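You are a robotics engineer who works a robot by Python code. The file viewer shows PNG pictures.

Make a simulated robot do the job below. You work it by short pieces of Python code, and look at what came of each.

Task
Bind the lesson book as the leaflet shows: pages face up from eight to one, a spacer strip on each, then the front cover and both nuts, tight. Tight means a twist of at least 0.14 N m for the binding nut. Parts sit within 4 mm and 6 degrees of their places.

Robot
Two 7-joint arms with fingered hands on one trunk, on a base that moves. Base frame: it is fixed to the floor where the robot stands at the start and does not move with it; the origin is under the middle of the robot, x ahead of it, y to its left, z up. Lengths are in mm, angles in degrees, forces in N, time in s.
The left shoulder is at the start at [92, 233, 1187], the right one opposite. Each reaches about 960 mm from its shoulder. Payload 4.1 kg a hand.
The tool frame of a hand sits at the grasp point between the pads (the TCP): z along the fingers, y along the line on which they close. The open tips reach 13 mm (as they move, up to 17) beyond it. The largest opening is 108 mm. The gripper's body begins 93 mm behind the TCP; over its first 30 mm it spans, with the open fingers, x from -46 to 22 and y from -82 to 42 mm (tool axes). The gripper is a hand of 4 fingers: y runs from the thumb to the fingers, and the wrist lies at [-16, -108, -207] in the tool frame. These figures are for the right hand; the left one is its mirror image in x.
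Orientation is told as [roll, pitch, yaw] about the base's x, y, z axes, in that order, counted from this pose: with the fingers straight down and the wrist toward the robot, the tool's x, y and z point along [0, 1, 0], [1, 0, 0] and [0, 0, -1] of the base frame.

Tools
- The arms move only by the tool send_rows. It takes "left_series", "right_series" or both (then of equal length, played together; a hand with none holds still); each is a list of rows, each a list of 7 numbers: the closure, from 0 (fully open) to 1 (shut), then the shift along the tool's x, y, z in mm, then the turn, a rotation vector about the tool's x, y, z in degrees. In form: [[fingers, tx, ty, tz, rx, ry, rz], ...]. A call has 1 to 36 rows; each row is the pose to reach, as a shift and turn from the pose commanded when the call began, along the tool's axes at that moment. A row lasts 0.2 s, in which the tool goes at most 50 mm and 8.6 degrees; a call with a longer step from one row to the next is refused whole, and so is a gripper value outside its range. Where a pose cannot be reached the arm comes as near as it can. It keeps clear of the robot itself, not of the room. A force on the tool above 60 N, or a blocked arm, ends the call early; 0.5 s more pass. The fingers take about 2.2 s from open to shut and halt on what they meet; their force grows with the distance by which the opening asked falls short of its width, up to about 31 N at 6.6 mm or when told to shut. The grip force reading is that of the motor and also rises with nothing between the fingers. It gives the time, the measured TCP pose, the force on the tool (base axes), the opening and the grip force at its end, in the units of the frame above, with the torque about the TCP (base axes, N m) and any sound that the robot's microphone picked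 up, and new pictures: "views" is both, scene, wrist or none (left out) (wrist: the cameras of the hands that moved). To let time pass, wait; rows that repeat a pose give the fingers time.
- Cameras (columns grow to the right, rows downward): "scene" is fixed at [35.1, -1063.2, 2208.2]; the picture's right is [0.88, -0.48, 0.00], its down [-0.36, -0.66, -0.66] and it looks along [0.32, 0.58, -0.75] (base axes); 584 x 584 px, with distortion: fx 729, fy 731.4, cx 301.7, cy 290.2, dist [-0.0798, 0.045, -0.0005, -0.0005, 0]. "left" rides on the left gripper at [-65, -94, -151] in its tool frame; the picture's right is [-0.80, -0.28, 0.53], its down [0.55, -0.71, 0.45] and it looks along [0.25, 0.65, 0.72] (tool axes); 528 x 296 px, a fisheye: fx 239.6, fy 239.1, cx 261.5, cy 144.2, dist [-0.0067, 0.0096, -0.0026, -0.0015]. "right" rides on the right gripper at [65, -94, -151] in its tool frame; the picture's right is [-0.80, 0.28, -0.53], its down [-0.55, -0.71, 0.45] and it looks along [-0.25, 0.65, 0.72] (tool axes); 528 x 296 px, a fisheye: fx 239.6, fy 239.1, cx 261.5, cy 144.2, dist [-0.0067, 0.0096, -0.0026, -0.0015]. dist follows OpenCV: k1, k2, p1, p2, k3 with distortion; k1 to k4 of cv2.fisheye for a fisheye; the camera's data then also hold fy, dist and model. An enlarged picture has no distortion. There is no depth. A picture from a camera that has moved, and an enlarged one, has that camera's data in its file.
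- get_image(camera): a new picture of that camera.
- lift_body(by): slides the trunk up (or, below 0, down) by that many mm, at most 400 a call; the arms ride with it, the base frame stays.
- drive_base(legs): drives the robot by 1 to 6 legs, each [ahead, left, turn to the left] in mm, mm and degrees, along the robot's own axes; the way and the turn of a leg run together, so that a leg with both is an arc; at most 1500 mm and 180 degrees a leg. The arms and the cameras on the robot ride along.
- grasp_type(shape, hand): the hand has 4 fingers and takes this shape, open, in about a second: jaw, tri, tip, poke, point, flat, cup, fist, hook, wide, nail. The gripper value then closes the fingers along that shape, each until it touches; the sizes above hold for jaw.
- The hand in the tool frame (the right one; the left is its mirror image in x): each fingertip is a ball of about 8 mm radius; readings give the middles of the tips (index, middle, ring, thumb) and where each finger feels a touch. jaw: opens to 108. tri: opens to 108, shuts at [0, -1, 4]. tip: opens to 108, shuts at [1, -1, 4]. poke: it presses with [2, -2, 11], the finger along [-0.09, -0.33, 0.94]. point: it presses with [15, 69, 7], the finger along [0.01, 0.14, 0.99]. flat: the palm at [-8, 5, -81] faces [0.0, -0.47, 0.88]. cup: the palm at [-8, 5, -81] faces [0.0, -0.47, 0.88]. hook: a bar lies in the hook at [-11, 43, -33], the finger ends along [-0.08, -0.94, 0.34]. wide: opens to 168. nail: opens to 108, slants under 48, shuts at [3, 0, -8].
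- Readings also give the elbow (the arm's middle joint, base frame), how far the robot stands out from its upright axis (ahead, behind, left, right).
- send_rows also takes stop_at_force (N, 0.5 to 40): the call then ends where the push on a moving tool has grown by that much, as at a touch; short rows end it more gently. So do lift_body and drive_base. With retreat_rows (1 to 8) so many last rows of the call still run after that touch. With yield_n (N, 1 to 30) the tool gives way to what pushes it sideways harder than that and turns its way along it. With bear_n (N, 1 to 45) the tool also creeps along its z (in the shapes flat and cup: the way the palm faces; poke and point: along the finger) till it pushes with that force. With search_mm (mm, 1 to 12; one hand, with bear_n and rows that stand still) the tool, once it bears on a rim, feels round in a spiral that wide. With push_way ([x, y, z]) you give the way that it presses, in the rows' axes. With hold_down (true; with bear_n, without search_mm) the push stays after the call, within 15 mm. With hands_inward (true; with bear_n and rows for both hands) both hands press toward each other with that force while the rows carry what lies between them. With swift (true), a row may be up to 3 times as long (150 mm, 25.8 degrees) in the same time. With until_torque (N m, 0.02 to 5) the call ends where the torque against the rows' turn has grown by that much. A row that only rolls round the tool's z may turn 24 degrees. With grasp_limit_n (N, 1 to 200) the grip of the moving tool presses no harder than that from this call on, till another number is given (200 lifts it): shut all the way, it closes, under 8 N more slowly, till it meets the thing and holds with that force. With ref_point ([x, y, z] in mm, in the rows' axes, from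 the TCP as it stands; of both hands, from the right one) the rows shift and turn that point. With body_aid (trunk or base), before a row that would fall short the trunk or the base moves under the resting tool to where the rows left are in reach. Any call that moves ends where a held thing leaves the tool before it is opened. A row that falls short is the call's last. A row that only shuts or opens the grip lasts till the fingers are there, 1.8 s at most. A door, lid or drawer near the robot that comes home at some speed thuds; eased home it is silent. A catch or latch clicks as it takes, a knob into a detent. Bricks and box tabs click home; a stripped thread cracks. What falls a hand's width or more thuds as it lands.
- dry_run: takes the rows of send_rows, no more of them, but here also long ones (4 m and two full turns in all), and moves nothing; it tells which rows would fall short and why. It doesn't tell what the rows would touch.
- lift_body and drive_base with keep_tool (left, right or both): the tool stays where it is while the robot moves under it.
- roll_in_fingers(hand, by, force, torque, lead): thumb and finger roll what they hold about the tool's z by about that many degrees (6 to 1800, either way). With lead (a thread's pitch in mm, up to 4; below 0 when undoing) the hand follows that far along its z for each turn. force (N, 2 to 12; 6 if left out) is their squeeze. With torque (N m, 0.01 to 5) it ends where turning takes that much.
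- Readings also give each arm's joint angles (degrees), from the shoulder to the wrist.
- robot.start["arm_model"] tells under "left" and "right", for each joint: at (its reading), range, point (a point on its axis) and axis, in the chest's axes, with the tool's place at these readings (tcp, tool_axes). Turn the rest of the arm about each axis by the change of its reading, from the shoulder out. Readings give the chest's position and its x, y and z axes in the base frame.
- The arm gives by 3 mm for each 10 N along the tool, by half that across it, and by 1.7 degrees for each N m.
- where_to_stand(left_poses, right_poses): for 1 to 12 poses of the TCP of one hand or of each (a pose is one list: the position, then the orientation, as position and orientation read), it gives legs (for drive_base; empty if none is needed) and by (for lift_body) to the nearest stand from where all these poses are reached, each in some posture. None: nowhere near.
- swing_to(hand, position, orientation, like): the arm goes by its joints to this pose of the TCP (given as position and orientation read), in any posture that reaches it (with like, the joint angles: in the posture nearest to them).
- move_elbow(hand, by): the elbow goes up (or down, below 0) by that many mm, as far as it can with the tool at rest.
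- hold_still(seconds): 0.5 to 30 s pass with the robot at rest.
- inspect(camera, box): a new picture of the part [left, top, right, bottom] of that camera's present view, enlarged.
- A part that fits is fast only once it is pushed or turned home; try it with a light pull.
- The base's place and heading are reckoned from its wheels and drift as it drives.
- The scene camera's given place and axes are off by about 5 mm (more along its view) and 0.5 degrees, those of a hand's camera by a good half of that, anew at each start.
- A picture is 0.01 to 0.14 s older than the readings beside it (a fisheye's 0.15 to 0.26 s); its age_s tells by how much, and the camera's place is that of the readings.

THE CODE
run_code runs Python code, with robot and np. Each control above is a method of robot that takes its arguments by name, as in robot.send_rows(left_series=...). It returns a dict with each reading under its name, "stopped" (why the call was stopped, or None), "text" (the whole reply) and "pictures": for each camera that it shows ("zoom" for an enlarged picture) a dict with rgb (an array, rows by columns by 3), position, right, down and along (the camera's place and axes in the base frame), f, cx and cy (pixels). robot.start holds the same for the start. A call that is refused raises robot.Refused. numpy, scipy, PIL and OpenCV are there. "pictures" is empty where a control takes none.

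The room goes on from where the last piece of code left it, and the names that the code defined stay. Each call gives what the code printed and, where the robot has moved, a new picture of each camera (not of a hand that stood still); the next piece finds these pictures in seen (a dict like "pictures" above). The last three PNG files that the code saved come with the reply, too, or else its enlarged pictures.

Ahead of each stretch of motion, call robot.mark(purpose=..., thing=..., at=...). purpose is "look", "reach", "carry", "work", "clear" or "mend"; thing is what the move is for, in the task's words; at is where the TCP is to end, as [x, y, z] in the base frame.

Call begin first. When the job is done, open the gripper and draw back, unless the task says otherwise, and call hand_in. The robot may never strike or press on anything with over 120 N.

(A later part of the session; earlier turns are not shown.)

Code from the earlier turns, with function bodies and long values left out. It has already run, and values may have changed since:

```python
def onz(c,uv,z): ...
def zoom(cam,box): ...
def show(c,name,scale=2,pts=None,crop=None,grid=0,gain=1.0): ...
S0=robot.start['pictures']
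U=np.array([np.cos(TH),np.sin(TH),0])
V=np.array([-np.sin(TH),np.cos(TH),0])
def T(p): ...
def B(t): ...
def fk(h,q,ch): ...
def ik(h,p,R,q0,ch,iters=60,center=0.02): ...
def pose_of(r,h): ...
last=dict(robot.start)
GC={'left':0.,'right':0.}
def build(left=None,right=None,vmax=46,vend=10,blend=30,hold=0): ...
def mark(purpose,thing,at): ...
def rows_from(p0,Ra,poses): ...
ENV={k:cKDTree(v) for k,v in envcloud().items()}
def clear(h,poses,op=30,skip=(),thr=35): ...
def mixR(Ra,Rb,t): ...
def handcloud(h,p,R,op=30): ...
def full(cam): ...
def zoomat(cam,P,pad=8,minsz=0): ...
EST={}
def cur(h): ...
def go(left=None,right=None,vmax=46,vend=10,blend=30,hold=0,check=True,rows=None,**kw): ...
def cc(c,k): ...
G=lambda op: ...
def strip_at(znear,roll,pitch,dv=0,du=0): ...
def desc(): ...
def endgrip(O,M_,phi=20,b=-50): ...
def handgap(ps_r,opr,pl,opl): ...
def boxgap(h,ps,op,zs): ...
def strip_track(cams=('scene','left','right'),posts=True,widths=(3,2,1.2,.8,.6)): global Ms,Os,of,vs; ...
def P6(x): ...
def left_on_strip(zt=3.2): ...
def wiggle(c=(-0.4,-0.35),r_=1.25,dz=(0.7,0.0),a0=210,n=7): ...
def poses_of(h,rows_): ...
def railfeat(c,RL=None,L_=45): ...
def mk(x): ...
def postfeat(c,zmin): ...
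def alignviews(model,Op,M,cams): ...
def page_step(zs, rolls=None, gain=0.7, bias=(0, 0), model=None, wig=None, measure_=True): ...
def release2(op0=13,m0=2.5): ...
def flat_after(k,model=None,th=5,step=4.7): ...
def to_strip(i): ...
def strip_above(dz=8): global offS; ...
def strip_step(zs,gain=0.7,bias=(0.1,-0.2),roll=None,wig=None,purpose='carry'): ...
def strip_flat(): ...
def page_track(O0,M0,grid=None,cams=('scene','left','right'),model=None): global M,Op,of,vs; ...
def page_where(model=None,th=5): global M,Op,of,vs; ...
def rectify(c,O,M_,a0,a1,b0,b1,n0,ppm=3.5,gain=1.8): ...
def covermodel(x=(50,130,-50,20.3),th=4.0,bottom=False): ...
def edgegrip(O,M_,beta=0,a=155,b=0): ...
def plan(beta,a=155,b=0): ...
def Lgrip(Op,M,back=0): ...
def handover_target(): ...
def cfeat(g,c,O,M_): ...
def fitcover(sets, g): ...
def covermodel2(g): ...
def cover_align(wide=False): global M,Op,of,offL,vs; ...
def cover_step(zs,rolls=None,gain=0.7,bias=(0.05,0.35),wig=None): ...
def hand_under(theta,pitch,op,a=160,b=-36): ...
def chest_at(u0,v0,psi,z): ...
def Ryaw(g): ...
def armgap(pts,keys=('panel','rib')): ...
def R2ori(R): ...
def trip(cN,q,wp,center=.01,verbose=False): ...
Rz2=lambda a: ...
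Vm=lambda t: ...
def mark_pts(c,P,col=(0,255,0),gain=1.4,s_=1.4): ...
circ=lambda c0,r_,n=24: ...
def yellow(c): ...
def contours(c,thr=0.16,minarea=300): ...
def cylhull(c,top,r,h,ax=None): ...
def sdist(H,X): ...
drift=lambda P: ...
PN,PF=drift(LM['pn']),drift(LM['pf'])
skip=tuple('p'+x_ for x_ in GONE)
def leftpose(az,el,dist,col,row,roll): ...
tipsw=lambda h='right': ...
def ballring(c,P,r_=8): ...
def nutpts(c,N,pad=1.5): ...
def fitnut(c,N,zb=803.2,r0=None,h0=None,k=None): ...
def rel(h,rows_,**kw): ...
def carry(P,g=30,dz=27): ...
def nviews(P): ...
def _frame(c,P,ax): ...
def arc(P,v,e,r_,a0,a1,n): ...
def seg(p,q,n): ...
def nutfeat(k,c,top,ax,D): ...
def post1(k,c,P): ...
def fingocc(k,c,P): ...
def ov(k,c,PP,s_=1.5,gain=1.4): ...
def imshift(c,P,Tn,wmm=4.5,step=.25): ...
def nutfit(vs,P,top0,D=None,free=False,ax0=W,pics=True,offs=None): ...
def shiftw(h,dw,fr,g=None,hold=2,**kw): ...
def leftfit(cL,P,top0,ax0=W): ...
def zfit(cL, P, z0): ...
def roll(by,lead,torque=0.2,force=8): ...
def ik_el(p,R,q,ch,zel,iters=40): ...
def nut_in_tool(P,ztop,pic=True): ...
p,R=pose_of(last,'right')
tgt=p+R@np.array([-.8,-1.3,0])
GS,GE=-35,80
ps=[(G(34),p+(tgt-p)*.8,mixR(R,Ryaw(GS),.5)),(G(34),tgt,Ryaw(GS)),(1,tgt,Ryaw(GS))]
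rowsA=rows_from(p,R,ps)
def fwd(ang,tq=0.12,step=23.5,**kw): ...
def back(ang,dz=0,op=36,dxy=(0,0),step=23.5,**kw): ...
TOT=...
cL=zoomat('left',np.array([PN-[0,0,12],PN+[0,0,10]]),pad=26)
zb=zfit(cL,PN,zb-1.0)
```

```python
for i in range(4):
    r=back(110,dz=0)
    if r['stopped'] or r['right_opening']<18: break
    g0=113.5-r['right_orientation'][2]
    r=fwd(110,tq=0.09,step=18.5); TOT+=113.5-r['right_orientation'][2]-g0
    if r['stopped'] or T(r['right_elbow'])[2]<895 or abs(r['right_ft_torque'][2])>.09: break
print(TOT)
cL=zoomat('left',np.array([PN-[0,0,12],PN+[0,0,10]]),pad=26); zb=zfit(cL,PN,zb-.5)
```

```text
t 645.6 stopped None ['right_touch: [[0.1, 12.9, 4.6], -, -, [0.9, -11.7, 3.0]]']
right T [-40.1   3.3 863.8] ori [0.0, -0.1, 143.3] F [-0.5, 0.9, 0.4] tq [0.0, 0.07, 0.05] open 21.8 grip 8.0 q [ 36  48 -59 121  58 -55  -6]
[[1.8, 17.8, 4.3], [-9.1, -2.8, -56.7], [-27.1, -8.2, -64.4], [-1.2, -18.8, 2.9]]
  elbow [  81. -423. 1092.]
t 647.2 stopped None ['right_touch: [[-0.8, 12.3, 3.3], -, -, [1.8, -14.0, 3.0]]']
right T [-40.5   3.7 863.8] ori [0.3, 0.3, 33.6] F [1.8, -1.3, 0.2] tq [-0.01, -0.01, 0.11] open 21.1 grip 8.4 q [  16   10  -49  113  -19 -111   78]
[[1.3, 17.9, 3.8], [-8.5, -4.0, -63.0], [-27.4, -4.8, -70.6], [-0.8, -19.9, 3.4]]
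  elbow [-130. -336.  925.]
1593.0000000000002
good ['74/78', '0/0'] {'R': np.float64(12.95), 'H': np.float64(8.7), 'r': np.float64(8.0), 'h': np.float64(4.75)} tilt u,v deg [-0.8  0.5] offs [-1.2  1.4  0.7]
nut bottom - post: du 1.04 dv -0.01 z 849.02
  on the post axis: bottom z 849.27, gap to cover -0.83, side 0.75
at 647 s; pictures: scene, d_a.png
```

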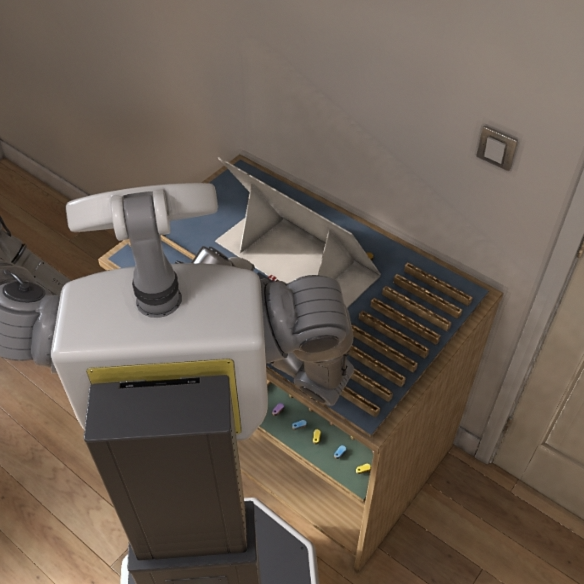

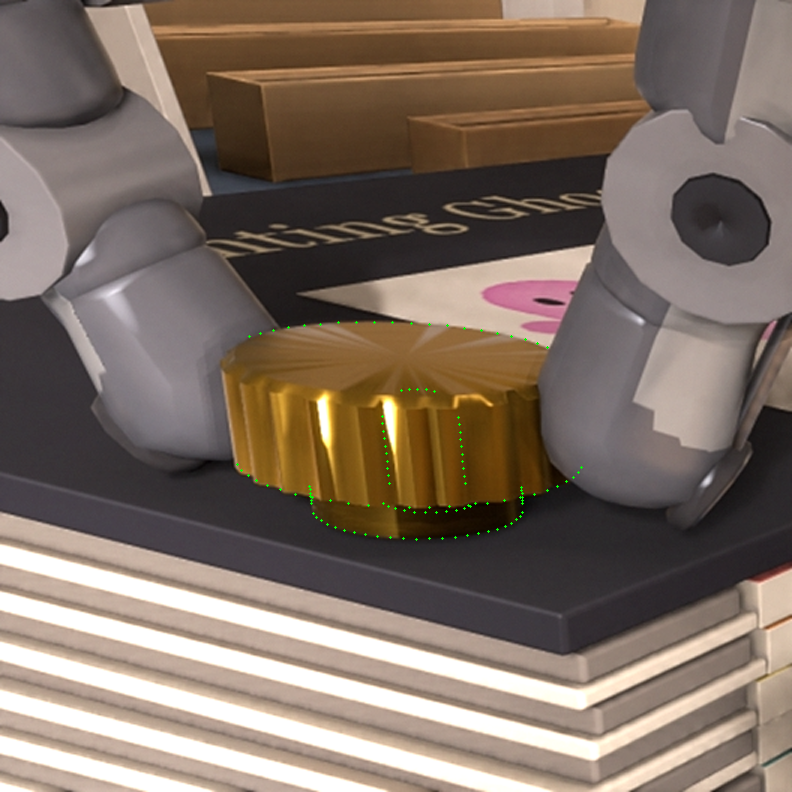

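```python
print([k for k in robot.get_image(camera='left').keys()])
r=back(70,dz=0.4,grasp_limit_n=14)
tq0=r['right_ft_torque']; g0=113.5-r['right_orientation'][2]
r=fwd(66,tq=0.18,step=3.0); print('turned',113.5-r['right_orientation'][2]-g0); print([ln for ln in r['text'].split('\n') if not ln.startswith(('left','right_','chest','stands','robot x','trunk'))])
```

```text
['stopped', 'text', 'taken', 'pictures']
t 650.8 stopped None ['right_touch: [[-0.6, 12.0, 3.6], -, -, [0.0, -12.4, 2.5]]']
right T [-40.5   5.  863.3] ori [-0.1, -0.1, 103.2] F [0.3, 1.2, 0.0] tq [0.02, 0.01, 0.04] open 20.2 grip 14.2 q [ 22  38 -53 126  20 -71  35]
[[1.3, 16.8, 4.5], [-9.2, -4.7, -57.1], [-27.3, -7.9, -64.6], [-1.4, -19.1, 3.2]]
  elbow [   6. -435. 1003.]
t 657.7 stopped None ['right_touch: [[0.2, 12.0, 4.6], -, -, [0.8, -12.7, 3.1]]']
right T [-39.4   0.9 864.2] ori [-0.3, 0.0, 37.5] F [2.0, 0.1, -0.7] tq [0.05, -0.06, 0.02] open 19.6 grip 14.1 q [  16   11  -49  114  -19 -109   76]
[[0.1, 16.0, 4.2], [-8.6, -2.1, -63.5], [-27.0, -4.2, -71.4], [-1.4, -19.1, 3.2]]
  elbow [-128. -343.  926.]
turned 65.7
['time_s: 657.7', "right joints allow a turn about the tool's z of: [20.0, -350.0]"]
at 658 s; pictures: scene, right
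```

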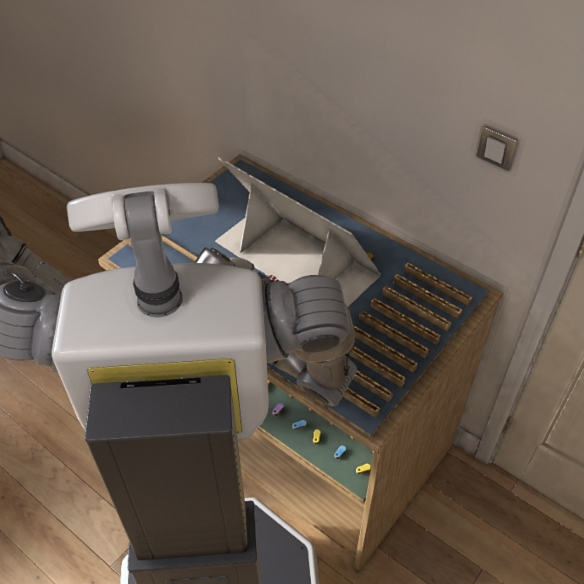

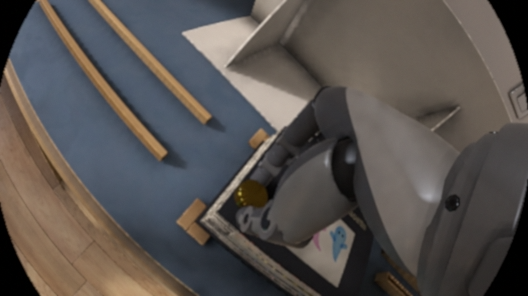

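```python
cLp=cL
cL=zoomat('left',np.array([PN-[0,0,12],PN+[0,0,10]]),pad=26); zb=zfit(cL,PN,850.1)
show(np.hstack([cLp['rgb'][::-1,::-1],cL['rgb'][::-1,::-1]]),'/tmp/d_b.png',1.5,gain=1.7)
show(zoom('left',[290,60,528,250])['rgb'][::-1,::-1],'/tmp/d_c.png',1.6,gain=1.3)
print(r['text'])
```

```text
good ['75/78', '0/0'] {'R': np.float64(12.95), 'H': np.float64(8.7), 'r': np.float64(8.0), 'h': np.float64(4.75)} tilt u,v deg [-0.4  0.4] offs [-1.2  1.4  0.7]
nut bottom - post: du -0.00 dv -0.72 z 850.41
  on the post axis: bottom z 850.59, gap to cover 0.49, side -0.50
time_s: 657.7
left_position: [357.6, -29.0, 880.1]
left_orientation: [90.8, 58.2, -111.4]
left_contact_force: [-0.4, -0.1, -0.7]
left_ft_torque: [0.01, -0.01, -0.02]
left_opening: 21.8
left_gripper_force: 0.0
left_shape: jaw
left_fingertips: [[-9.0, 19.2, 4.9], [9.5, 18.8, 5.3], [26.5, 19.0, 0.1], [1.5, -19.4, 3.3]]
left_joint angles: [69.3, 44.4, -123.2, 113.4, 26.2, 15.1, -125.5]
left_elbow: [-56.7, 163.8, 1210.1]
right_position: [454.1, 43.4, 864.2]
right_orientation: [-0.3, 0.0, 37.5]
right_contact_force: [2.0, 0.1, -0.7]
right_ft_torque: [0.05, -0.06, 0.02]
right_opening: 19.6
right_gripper_force: 14.1
right_shape: tip
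right_fingertips: [[0.1, 16.0, 4.2], [-8.6, -2.1, -63.5], [-27.0, -4.2, -71.4], [-1.4, -19.1, 3.2]]
right_touch: [[0.2, 12.0, 4.6], -, -, [0.8, -12.7, 3.1]]
right_joint angles: [16.0, 11.4, -49.3, 114.2, -18.6, -109.4, 75.6]
right_elbow: [510.8, -307.3, 925.9]
right joints allow a turn about the tool's z of: [20.0, -350.0]
trunk travel left (down, up): [-794.0, 146.0]
robot x, y, heading: [169.3, -379.5, 67.4]
stands out: [548.0, 289.0, 503.0, 361.0]
chest position: [172.2, -376.7, 1286.6]
chest axes: [[0.388, 0.9216, -0.0034], [-0.9216, 0.388, -0.0002], [0.0011, 0.0032, 1.0]]
at 658 s; pictures: d_a.png, d_b.png, d_c.png
```

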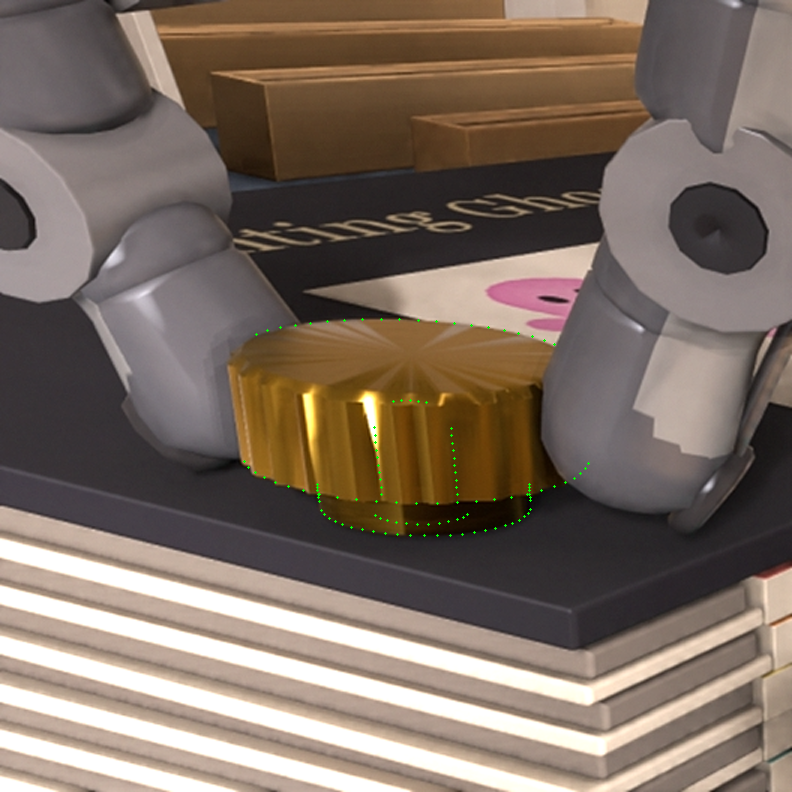

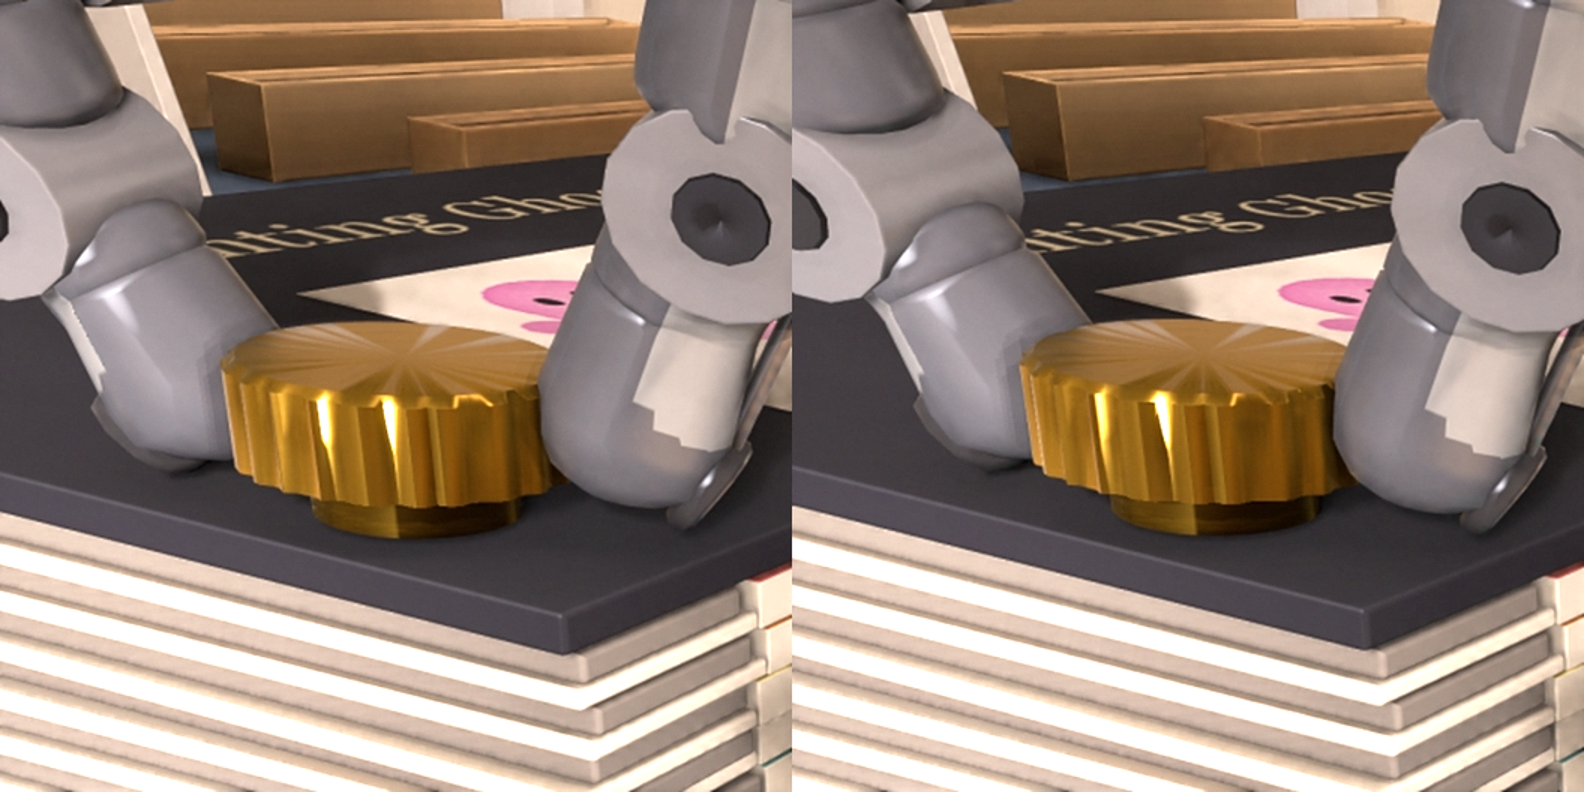

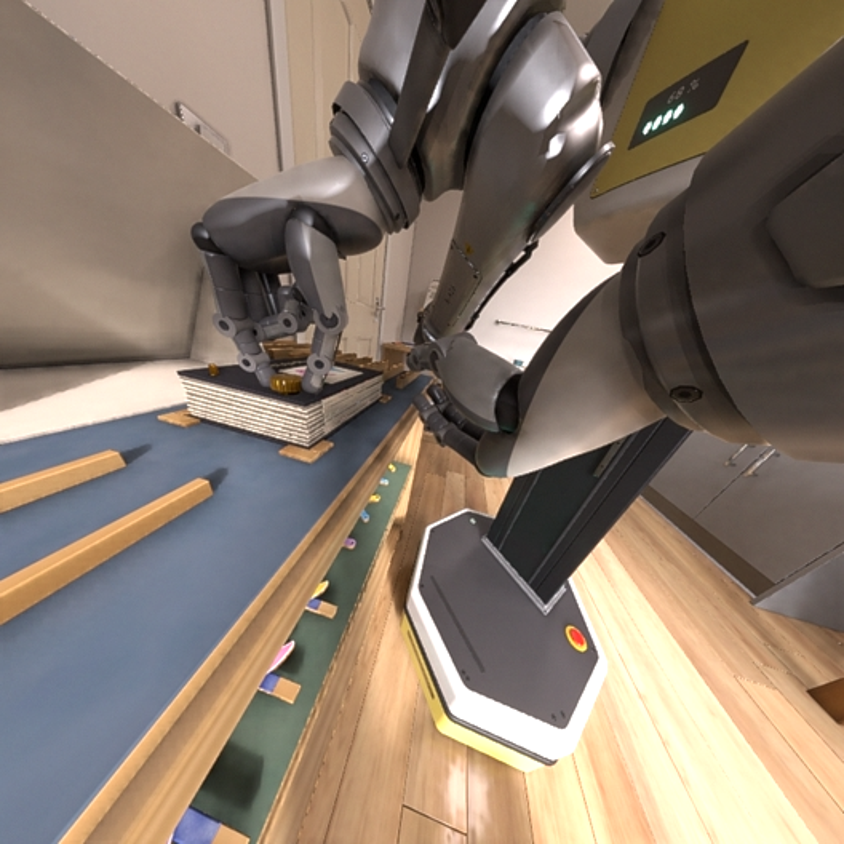

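```python
def oth(r): return [ln for ln in r['text'].split('\n') if not ln.startswith(('left','right_','chest','stands','robot x','trunk','time_s','right joints'))]
r=back(100,grasp_limit_n=12); print(oth(r))
g0=113.5-r['right_orientation'][2]
r=fwd(100,tq=0.14,step=7.2); a_=113.5-r['right_orientation'][2]-g0; TOT+=66+a_; print('turned',a_,TOT,oth(r))
cLp=cL; cL=zoomat('left',np.array([PN-[0,0,12],PN+[0,0,10]]),pad=26)
show(np.hstack([cLp['rgb'][::-1,::-1],cL['rgb'][::-1,::-1]]),'/tmp/d_b.png',1.5,gain=1.7)
```

```text
t 661.6 stopped None ['right_touch: [[1.5, 13.5, 3.7], -, -, [-0.3, -10.3, 3.2]]']
right T [-40.3   2.4 864.6] ori [0.2, 0.0, 137.1] F [1.6, 1.8, -0.5] tq [0.03, 0.02, -0.01] open 22.6 grip 11.8 q [ 33  48 -58 122  52 -56   1]
[[0.8, 18.9, 4.4], [-9.8, -4.1, -57.2], [-26.6, -7.0, -65.5], [0.0, -16.6, 3.4]]
  elbow [  69. -431. 1077.]
[]
t 667.3 stopped None ['right_touch: [[0.0, 13.7, 4.4], -, -, [0.8, -12.5, 3.0]]']
right T [-41.3   3.3 864.4] ori [-0.3, 0.1, 37.3] F [1.0, -1.7, 0.4] tq [0.03, 0.0, 0.06] open 21.0 grip 12.2 q [  16   12  -50  114  -18 -110   77]
[[0.1, 17.9, 3.8], [-8.7, -2.0, -63.3], [-27.8, -4.5, -70.8], [-1.3, -18.5, 3.3]]
  elbow [-123. -341.  931.]
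turned 99.8 1758.8000000000002 []
at 667 s; pictures: scene, d_b.png
```

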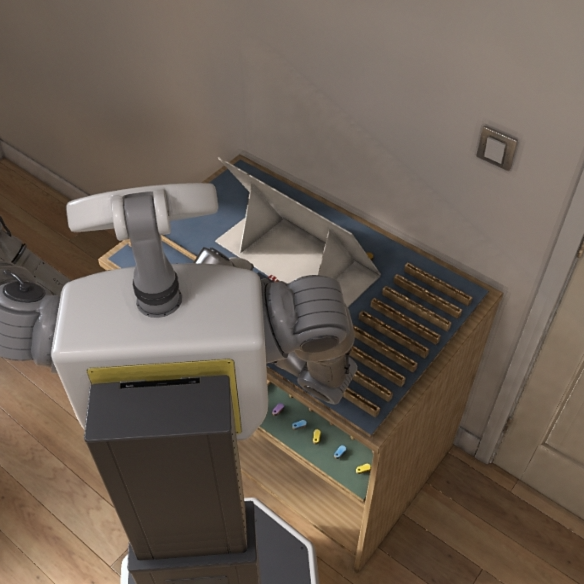

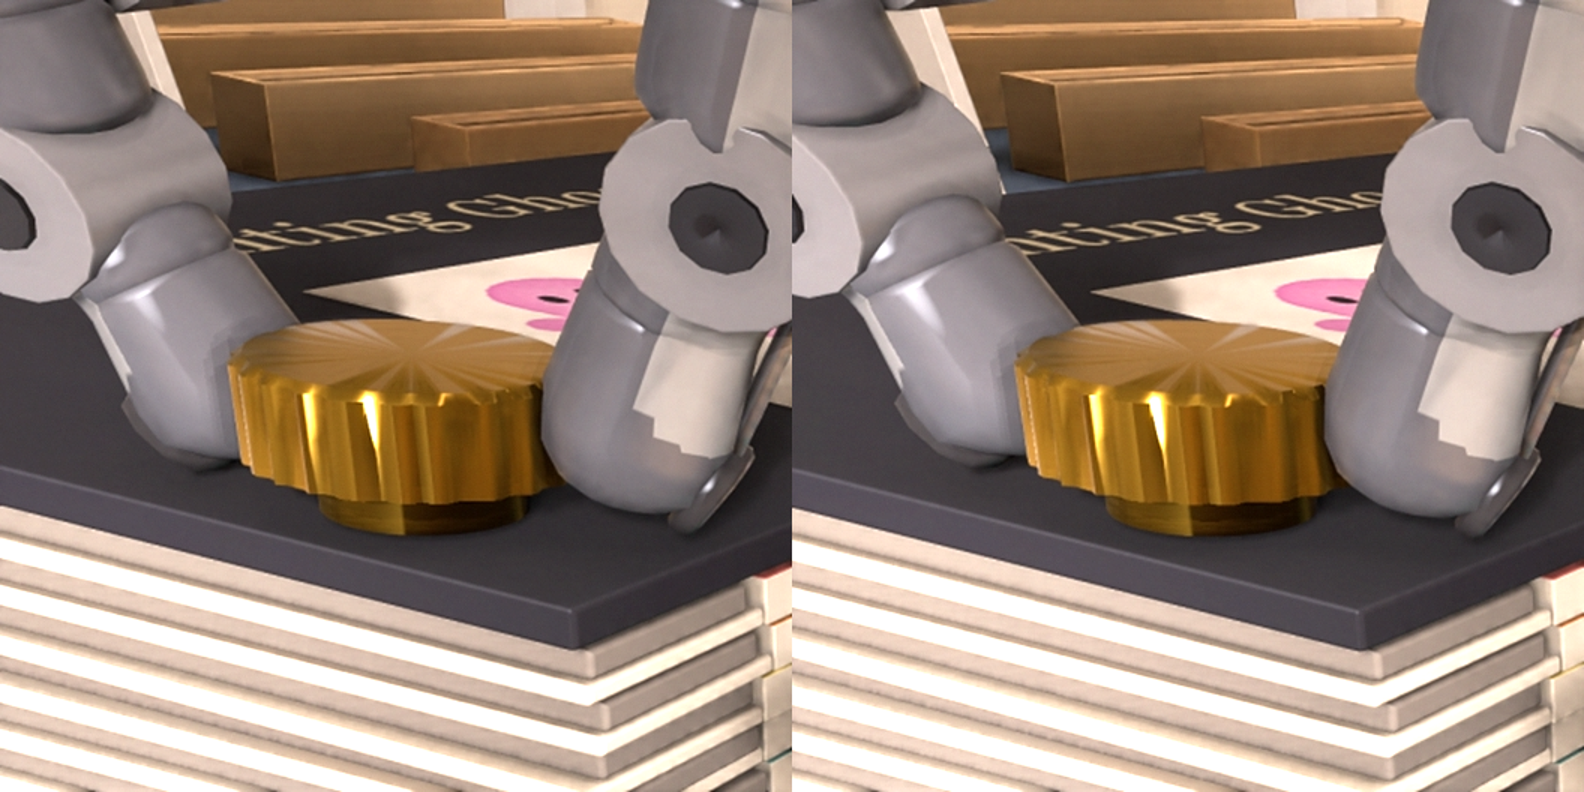

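```python
r=back(55,grasp_limit_n=24); print(oth(r))
cLp=zoomat('left',np.array([PN-[0,0,12],PN+[0,0,10]]),pad=26)
g0=113.5-r['right_orientation'][2]
r=fwd(48,tq=0.2,step=3.0); a_=113.5-r['right_orientation'][2]-g0; print('turned',a_,oth(r))
cL=zoomat('left',np.array([PN-[0,0,12],PN+[0,0,10]]),pad=26)
show(np.hstack([cLp['rgb'][::-1,::-1],cL['rgb'][::-1,::-1]]),'/tmp/d_b.png',1.5,gain=1.7)
```

```text
t 671.0 stopped None ['right_touch: [[1.3, 12.9, 3.4], -, -, [-0.5, -12.0, 2.9]]']
right T [-39.3   4.4 862.9] ori [0.1, 0.1, 92.3] F [1.7, 1.1, -0.8] tq [0.05, 0.01, -0.01] open 19.7 grip 24.2 q [ 20  34 -52 125  12 -78  43]
[[1.2, 16.7, 4.0], [-9.0, -3.6, -56.1], [-26.2, -7.6, -64.5], [-0.7, -16.1, 2.8]]
  elbow [ -17. -432.  983.]
[]
t 674.4 stopped stopped in row 9 (right hand): the torque grew by the amount asked; the commanded pose is now the measured one ['right_touch: [[2.8, 10.2, 3.2], -, -, [1.7, -10.3, 1.9]]']
right T [-33.5  -2.2 863.3] ori [-0.7, 0.1, 69.3] F [11.0, -4.8, 0.3] tq [0.0, -0.05, -0.02] open 18.6 grip 24.1 q [ 17  26 -52 123  -3 -92  58]
[[1.6, 13.6, 2.4], [-9.1, -2.2, -63.4], [-27.8, -3.8, -71.1], [-0.5, -15.8, 2.2]]
  elbow [ -63. -404.  957.]
turned 23.0 ['stopped in row 9 (right hand): the torque grew by the amount asked; the commanded pose is now the measured one']
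at 674 s; pictures: scene, right, d_b.png
```

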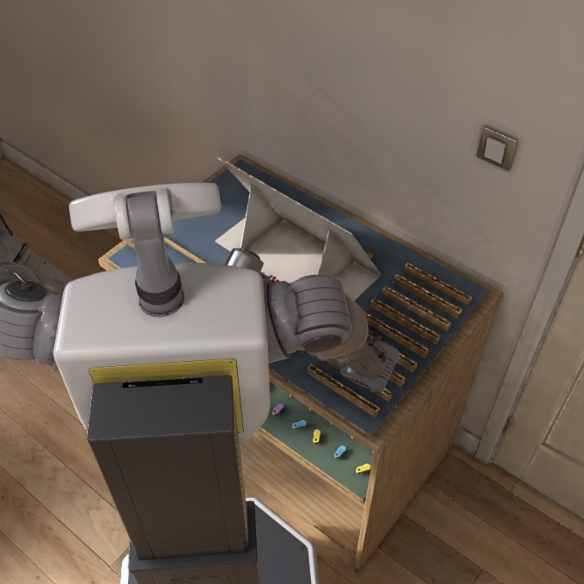

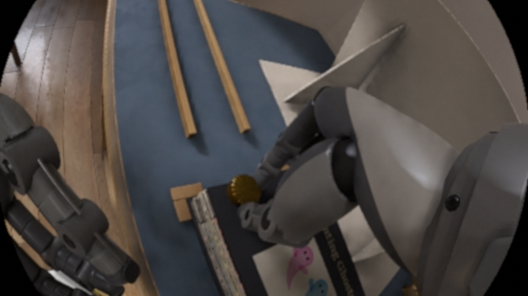

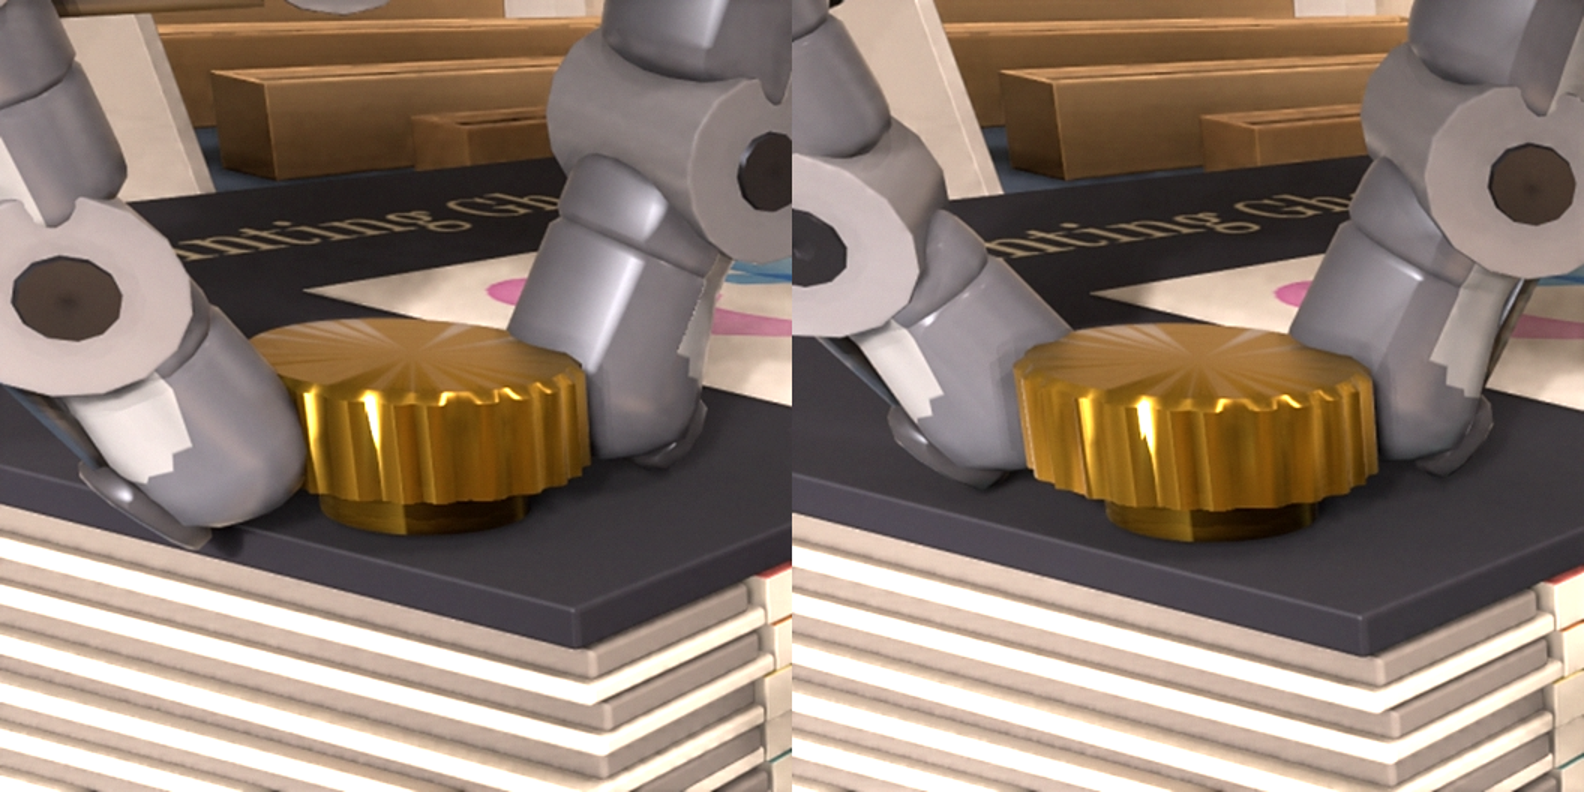

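```python
N2o=B([354.7,-70.8,816.6]); GC['right']=G(40); EST.pop('right',None)
p,R=cur('right'); g=G(40); TIPC=np.array([-1.0,-1.3,0])
wr=[(g,p+[0,0,38],Ryaw(38)),(g,B([5,-130,900]),Ryaw(30)),(g,B([100,-300,890]),Ryaw(25)),(g,B([345,-296,880]),Ryaw(15)),(g,N2o+[0,0,42]-25*V,Ryaw(12)),(g,N2o+[0,0,17]-Ryaw(12)@TIPC,Ryaw(12))]
rows=build(None,wr,46,8,40,2); rr=rows['right_series']; rr.insert(0,[g,0,0,0,0,0,0]); print(len(rr),robot.dry_run(**rows)['text'][:60])
pr_=poses_of('right',rr); print([clear('right',[x_],40,skip,200).get('panel',200) for x_ in pr_],handgap(pr_,40,pose_of(last,'left'),22).min())
ch=(np.array(last['chest position']),np.array(last['chest axes']).T); q=np.array(last['right_joint angles'])
for p_,R_ in pr_:
    q,ep,er,pts=ik('right',p_,R_,q,ch,iters=8,center=.01); print(T(p_).round(),q.round(),round(ep+er,1),T(pts[3]).round(),round(armgap(pts)))
```

```text
25 every row is in reach
right fingertips at the last pose, as 
[145, 137, 125, 113, 101, 88, 70, 54, 48, 59, 51, 34, 26, 44, 68, 75, 70, 67, 59, 55, 52, 47, 44, 44, 44] 66.0
[-33.  -2. 863.] [ 17.  26. -52. 122.  -2. -91.  58.] 0.0 [ -58. -404.  956.] 170
[-33.  -2. 881.] [ 18.  27. -51. 125.   1. -92.  56.] 0.0 [ -48. -403.  962.] 161
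[-28. -20. 896.] [ 18.  31. -49. 130.   5. -91.  53.] 0.0 [ -35. -424.  971.] 151
[-17. -58. 901.] [ 14.  37. -46. 135.   9. -88.  51.] 0.0 [ -26. -470.  986.] 143
[  -4. -100.  900.] [  9.  44. -43. 138.  12. -82.  48.] 0.0 [ -22. -523. 1007.] 136
[  12. -140.  899.] [  4.  52. -39. 140.  15. -75.  46.] 0.0 [ -22. -575. 1037.] 124
[  33. -179.  897.] [ -2.  59. -34. 140.  19. -66.  43.] 0.0 [ -24. -620. 1074.] 115
[  54. -218.  895.] [ -9.  66. -28. 139.  23. -57.  41.] 0.0 [ -29. -658. 1115.] 117
[  76. -256.  893.] [-15.  72. -23. 137.  27. -47.  38.] 0.0 [ -34. -687. 1160.] 130
[ 101. -287.  890.] [-20.  78. -19. 133.  32. -38.  35.] 0.0 [ -32. -701. 1201.] 145
[ 138. -299.  888.] [-18.  83. -21. 128.  40. -31.  30.] 0.0 [ -15. -694. 1229.] 147
[ 182. -299.  887.] [ -8.  87. -28. 121.  51. -26.  22.] 0.0 [  11. -674. 1248.] 145
[ 226. -298.  885.] [  3.  88. -37. 114.  67. -23.   8.] 0.0 [  34. -652. 1259.] 154
[ 270. -297.  883.] [ 13.  87. -42. 105.  86. -26. -10.] 0.0 [  52. -631. 1255.] 171
[ 313. -296.  881.] [ 18.  83. -40.  95.  98. -33. -26.] 0.0 [  64. -609. 1234.] 191
[ 340. -278.  878.] [ 23.  78. -40.  87. 100. -39. -32.] 0.0 [  76. -583. 1212.] 194
[ 348. -239.  874.] [ 28.  73. -42.  84.  96. -41. -30.] 0.0 [  87. -555. 1195.] 172
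[ 350. -196.  869.] [ 32.  69. -44.  81.  92. -42. -27.] 0.0 [  97. -524. 1180.] 146
[ 352. -152.  865.] [ 37.  64. -46.  77.  89. -43. -25.] 0.0 [ 104. -488. 1167.] 121
[ 354. -114.  858.] [ 40.  59. -47.  73.  87. -44. -25.] 0.0 [ 108. -454. 1156.] 98
[354. -89. 850.] [ 42.  55. -48.  69.  86. -44. -25.] 0.0 [ 109. -428. 1148.] 80
[354. -75. 839.] [ 43.  53. -48.  66.  86. -44. -26.] 0.0 [ 108. -411. 1141.] 67
[354. -69. 834.] [ 44.  52. -48.  64.  85. -44. -27.] 0.0 [ 107. -404. 1138.] 61
[354. -69. 834.] [ 44.  51. -48.  64.  85. -44. -27.] 0.0 [ 106. -404. 1137.] 60
[354. -69. 834.] [ 44.  51. -48.  64.  85. -44. -27.] 0.0 [ 106. -404. 1137.] 60
at 674 s; pictures: scene
```

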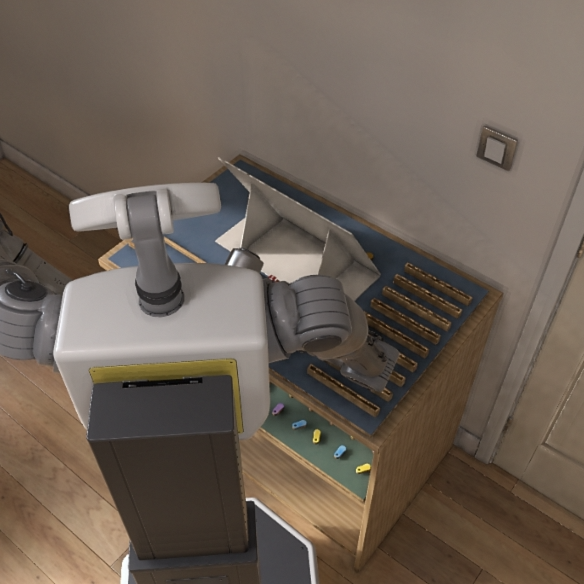

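```python
wr[2]=(g,B([100,-306,890]),Ryaw(25)); wr[3]=(g,B([345,-306,880]),Ryaw(15))
rows=build(None,wr,46,8,40,2); rr=rows['right_series']; rr.insert(0,[g,0,0,0,0,0,0])
mark('reach','second binding nut',N2o)
r=go(rows=rows,views='wrist'); print(oth(r),'elbow',T(r['right_elbow']).round(),r['right_fingertips'])
ch=(np.array(last['chest position']),np.array(last['chest axes']).T); print('armgap',armgap(fk('right',np.array(last['right_joint angles']),ch)[2]))
t2=nut_in_tool(N2o,816.6)
cL=zoomat('left',np.array([PN-[0,0,22],PN+[0,0,10],PF]),pad=20); show(cL['rgb'][::-1,::-1],'/tmp/d_a.png',1.6,gain=1.4)
```

```text
t 681.5 rows 25 stopped None []
right T [348.9 -63.3 833.6] ori [0.1, -0.4, 102.1] F [0.1, 0.3, -0.7] tq [0.0, 0.0, 0.02] open 39.7 grip 0.2 q [ 42  51 -45  67  82 -45 -26]
[] elbow [ 106. -410. 1130.] [[-0.4, 28.2, 3.7], [-8.8, -3.3, -51.4], [-27.5, -8.5, -59.0], [-1.7, -29.3, 2.7]]
armgap 54.69203061175108
nut top T [361.3 -69.9 816.6] in tool [-13.5   -4.19  16.95] good 6 67
at 682 s; pictures: scene, right, d_b.png, d_a.png
```

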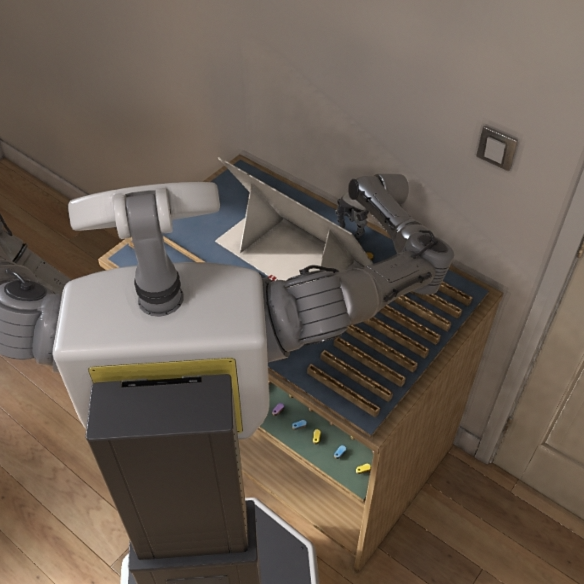

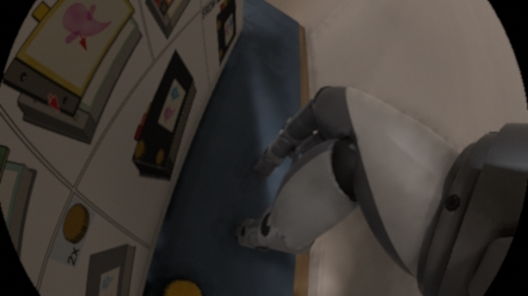

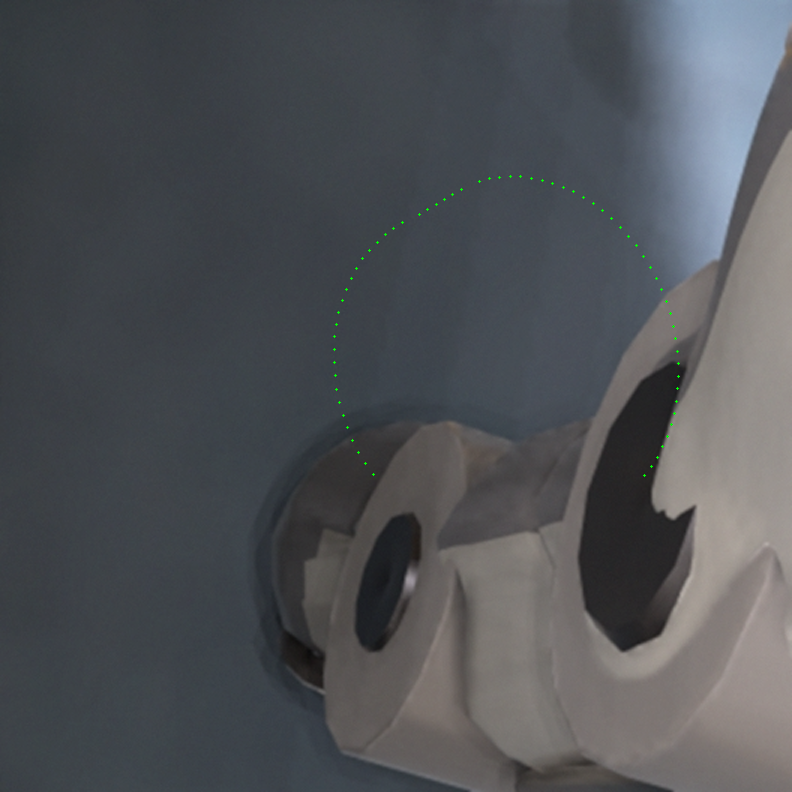

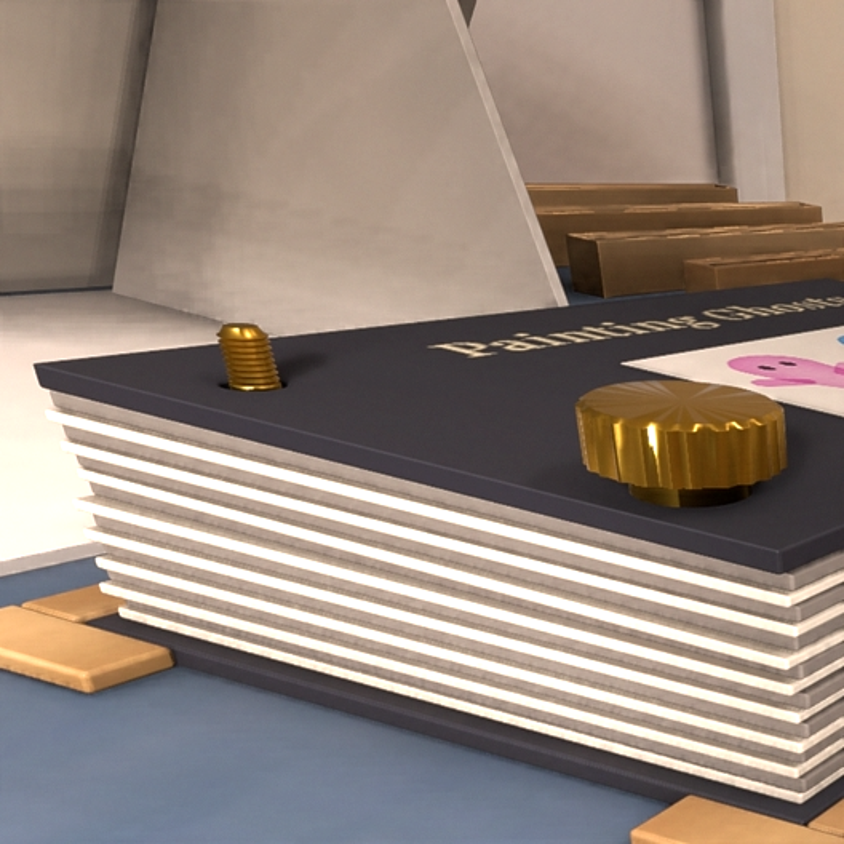

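```python
cA=cc(zoom('right',[140,226,230,296]),'right'); show(cA,'/tmp/d_a.png',1.5,gain=2.2)
cS=cc(zoom('scene',[345,231,395,281]),'scene'); show(cS,'/tmp/d_b.png',1.4,gain=1.6)
cF=cc(full('right'),'right')
print(T(onz(cF,(183,292),816)),T(onz(cc(S0['scene'],'scene'),(370,257),816)))
```

```text
[ 313.8  -147.22  816.  ] [ 314.18 -162.12  816.  ]
at 682 s; pictures: d_a.png, d_b.png
```

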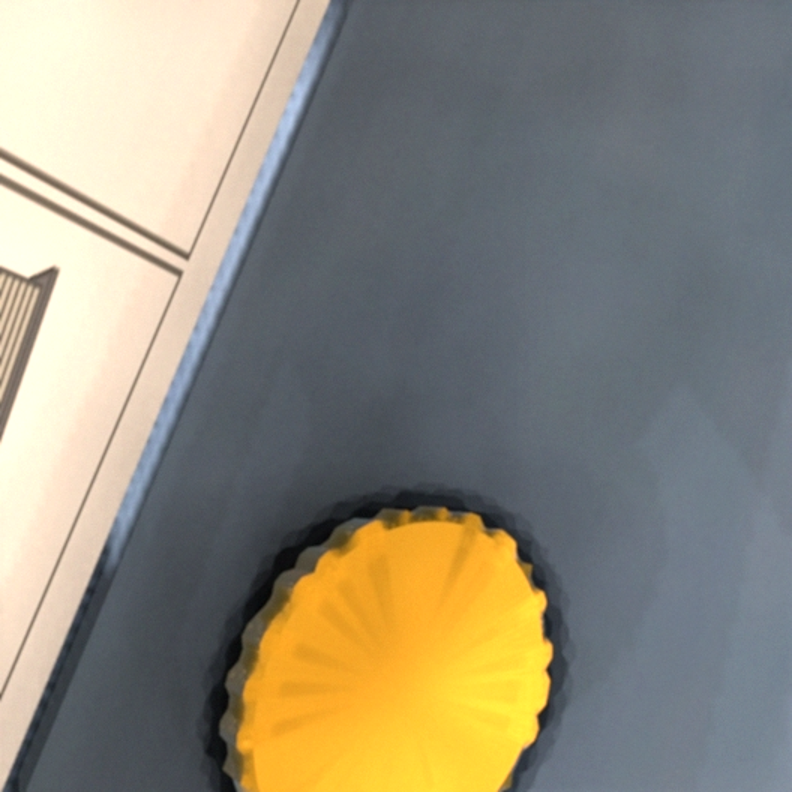

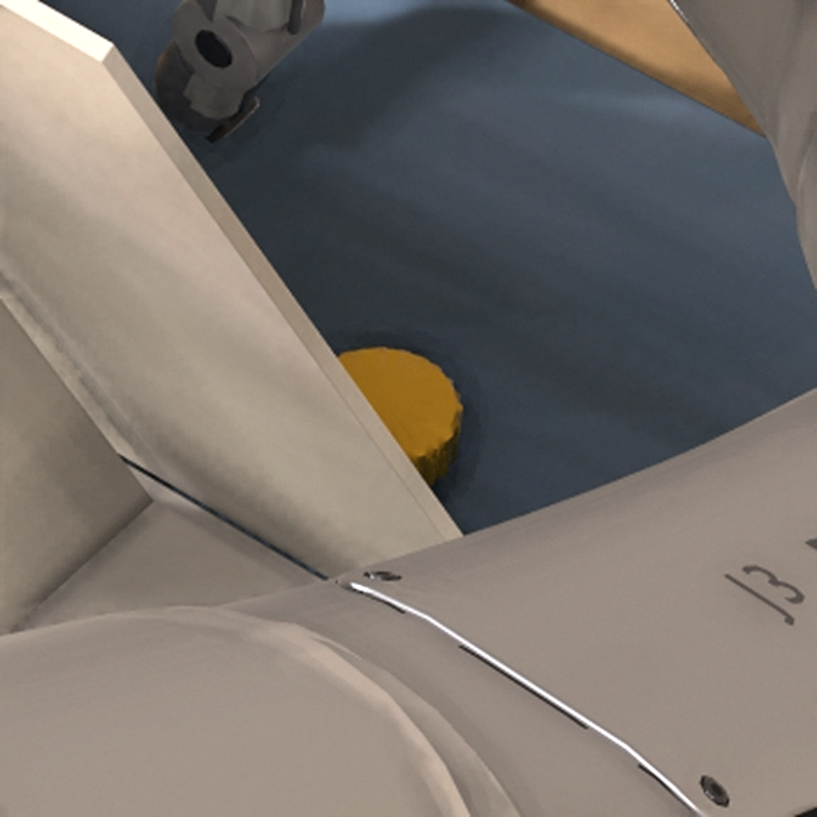

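```python
k=max(contours(cA),key=len)[::4]; k=k[k[:,1]<cA['rgb'].shape[0]-6]
Nn=fitnut(cA,B([314,-150,816.6]),zb=807.9,r0=12.95,h0=8.7,k=k)
# foot of the stand in this picture
for uv in[(225,5),(85,350),(14,520)]: print('foot',T(onz(cA,uv,803.2)).round(1))
ch=(np.array(last['chest position']),np.array(last['chest axes']).T); qR=np.array(last['right_joint angles'])
for g_ in(-25,-15,-8,0,12):
    res=trip(ch,qR,[('s',*pose_of(last,'right')),('b',Nn+[0,0,25],Ryaw(g_)),('c',Nn,Ryaw(g_))])
    c_,r_=handcloud('right',Nn,Ryaw(g_),40); gp=ENV['panel'].query(c_)[0]-r_
    print(g_,res[0].round(),res[1:],'wall gap',round(468-(np.array([T(p_)[0] for p_ in c_])+r_).max()),'panel',gp.min().round(),gp.argmin(),'cam',gp[-3].round())
```

```text
[ 315.8 -151.6  816.6] r 13.0 h 9.5 3.14 358
foot [291.5 -95.5 803.2]
foot [ 290.3 -142.9  803.2]
foot [ 289.6 -160.6  803.2]
-25 [ 40.  52. -37.  57. 102. -69. -78.] (54, -45, 57, 65, 46, np.float64(0.0)) wall gap 30 panel -0.0 12 cam 73.0
-15 [ 36.  55. -37.  65. 100. -61. -65.] (54, -45, 65, 69, 54, np.float64(0.0)) wall gap 47 panel 3.0 12 cam 56.0
-8 [ 34.  56. -38.  70.  97. -55. -56.] (54, -45, 65, 73, 59, np.float64(0.0)) wall gap 59 panel 5.0 12 cam 44.0
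0 [ 32.  58. -39.  75.  92. -49. -44.] (54, -45, 65, 78, 63, np.float64(0.0)) wall gap 74 panel 8.0 12 cam 30.0
12 [ 29.  60. -42.  81.  81. -41. -23.] (54, -41, 65, 84, 60, np.float64(0.0)) wall gap 97 panel 8.0 22 cam 8.0
at 682 s; pictures: none, as the robot has not moved
```

```python
EST.pop('right',None); Rn=Ryaw(-5); g=G(38)
mark('mend','second binding nut',Nn)
r=go(right=[(g,B([333,-115,848]),Ryaw(3)),(g,Nn+[0,0,18]-Rn@TIPC+1.0*U,Rn)],blend=20,vend=8,hold=2,views='wrist'); print(oth(r),r['right_fingertips'])
t2=nut_in_tool(Nn,816.6)
```

```text
t 683.0 rows 7 stopped None []
right T [ 315.3 -147.8  834.5] ori [0.0, 0.2, 118.3] F [0.1, -0.4, -1.1] tq [-0.03, -0.01, 0.01] open 38.7 grip 0.0 q [ 34  60 -41  76  96 -52 -47]
[] [[0.3, 26.8, 4.2], [-8.8, -3.3, -51.4], [-27.5, -8.5, -59.0], [-1.2, -27.9, 3.0]]
nut top T [ 315.5 -150.5  816.6] in tool [ 0.07 -2.67 17.91] good 55 77
at 683 s; pictures: scene, right, d_b.png
```

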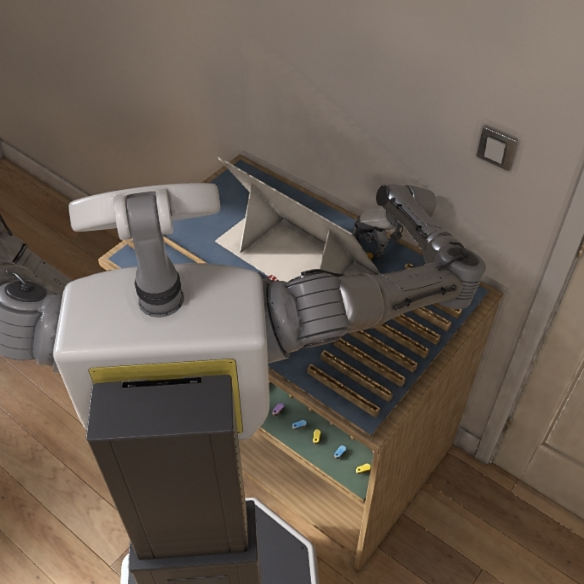

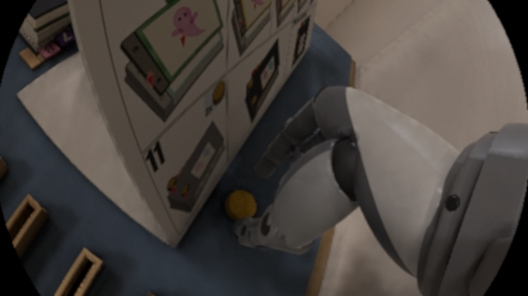

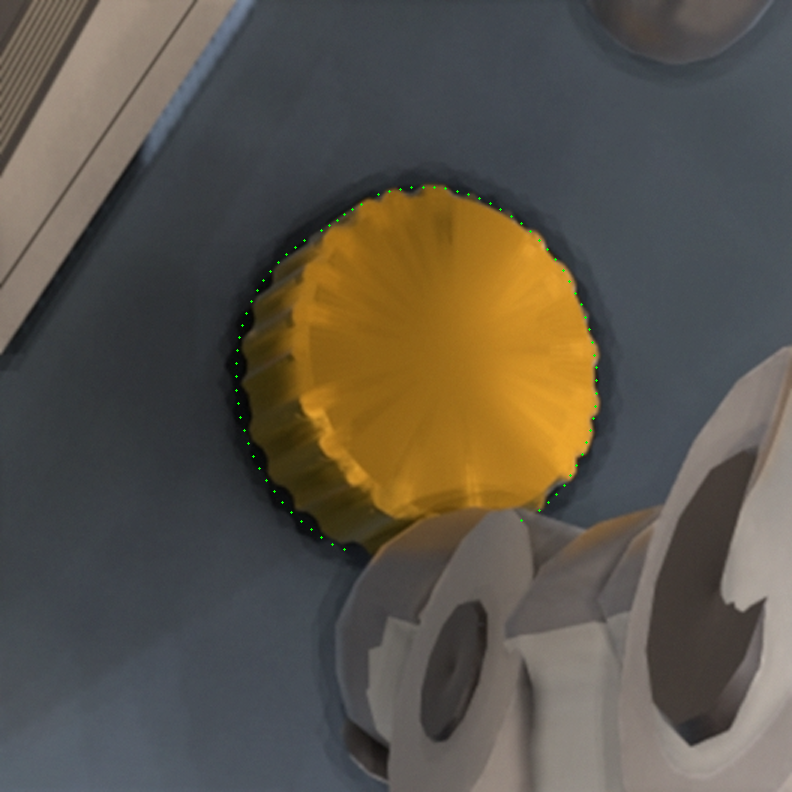

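```python
g=GC['right']; mark('reach','second binding nut',Nn)
r=rel('right',[[g,.6,-1.1,9,0,0,0],[g,.7,-1.3,15.5,0,0,0],[g,.7,-1.3,18.4,0,0,0],[1,.7,-1.3,18.4,0,0,0]],grasp_limit_n=10,views='wrist')
t2=nut_in_tool(Nn,816.6)
```

```text
t 685.5 stopped None ['right_touch: [[1.5, 13.0, 4.5], -, -, [-1.2, -12.7, 3.8]]']
right T [ 315.8 -150.7  816.7] ori [0.1, 0.3, 118.3] F [0.9, 0.3, -0.7] tq [-0.01, -0.02, -0.04] open 22.1 grip 9.9 q [ 34  59 -41  74  96 -51 -50]
[[0.1, 17.7, 4.0], [-9.4, -4.0, -57.4], [-27.5, -8.1, -65.5], [-1.0, -17.5, 3.1]]
nut top T [ 315.2 -151.   816.6] in tool [ 0.66 -0.26  0.1 ] good 37 63
at 685 s; pictures: scene, right, d_b.png
```

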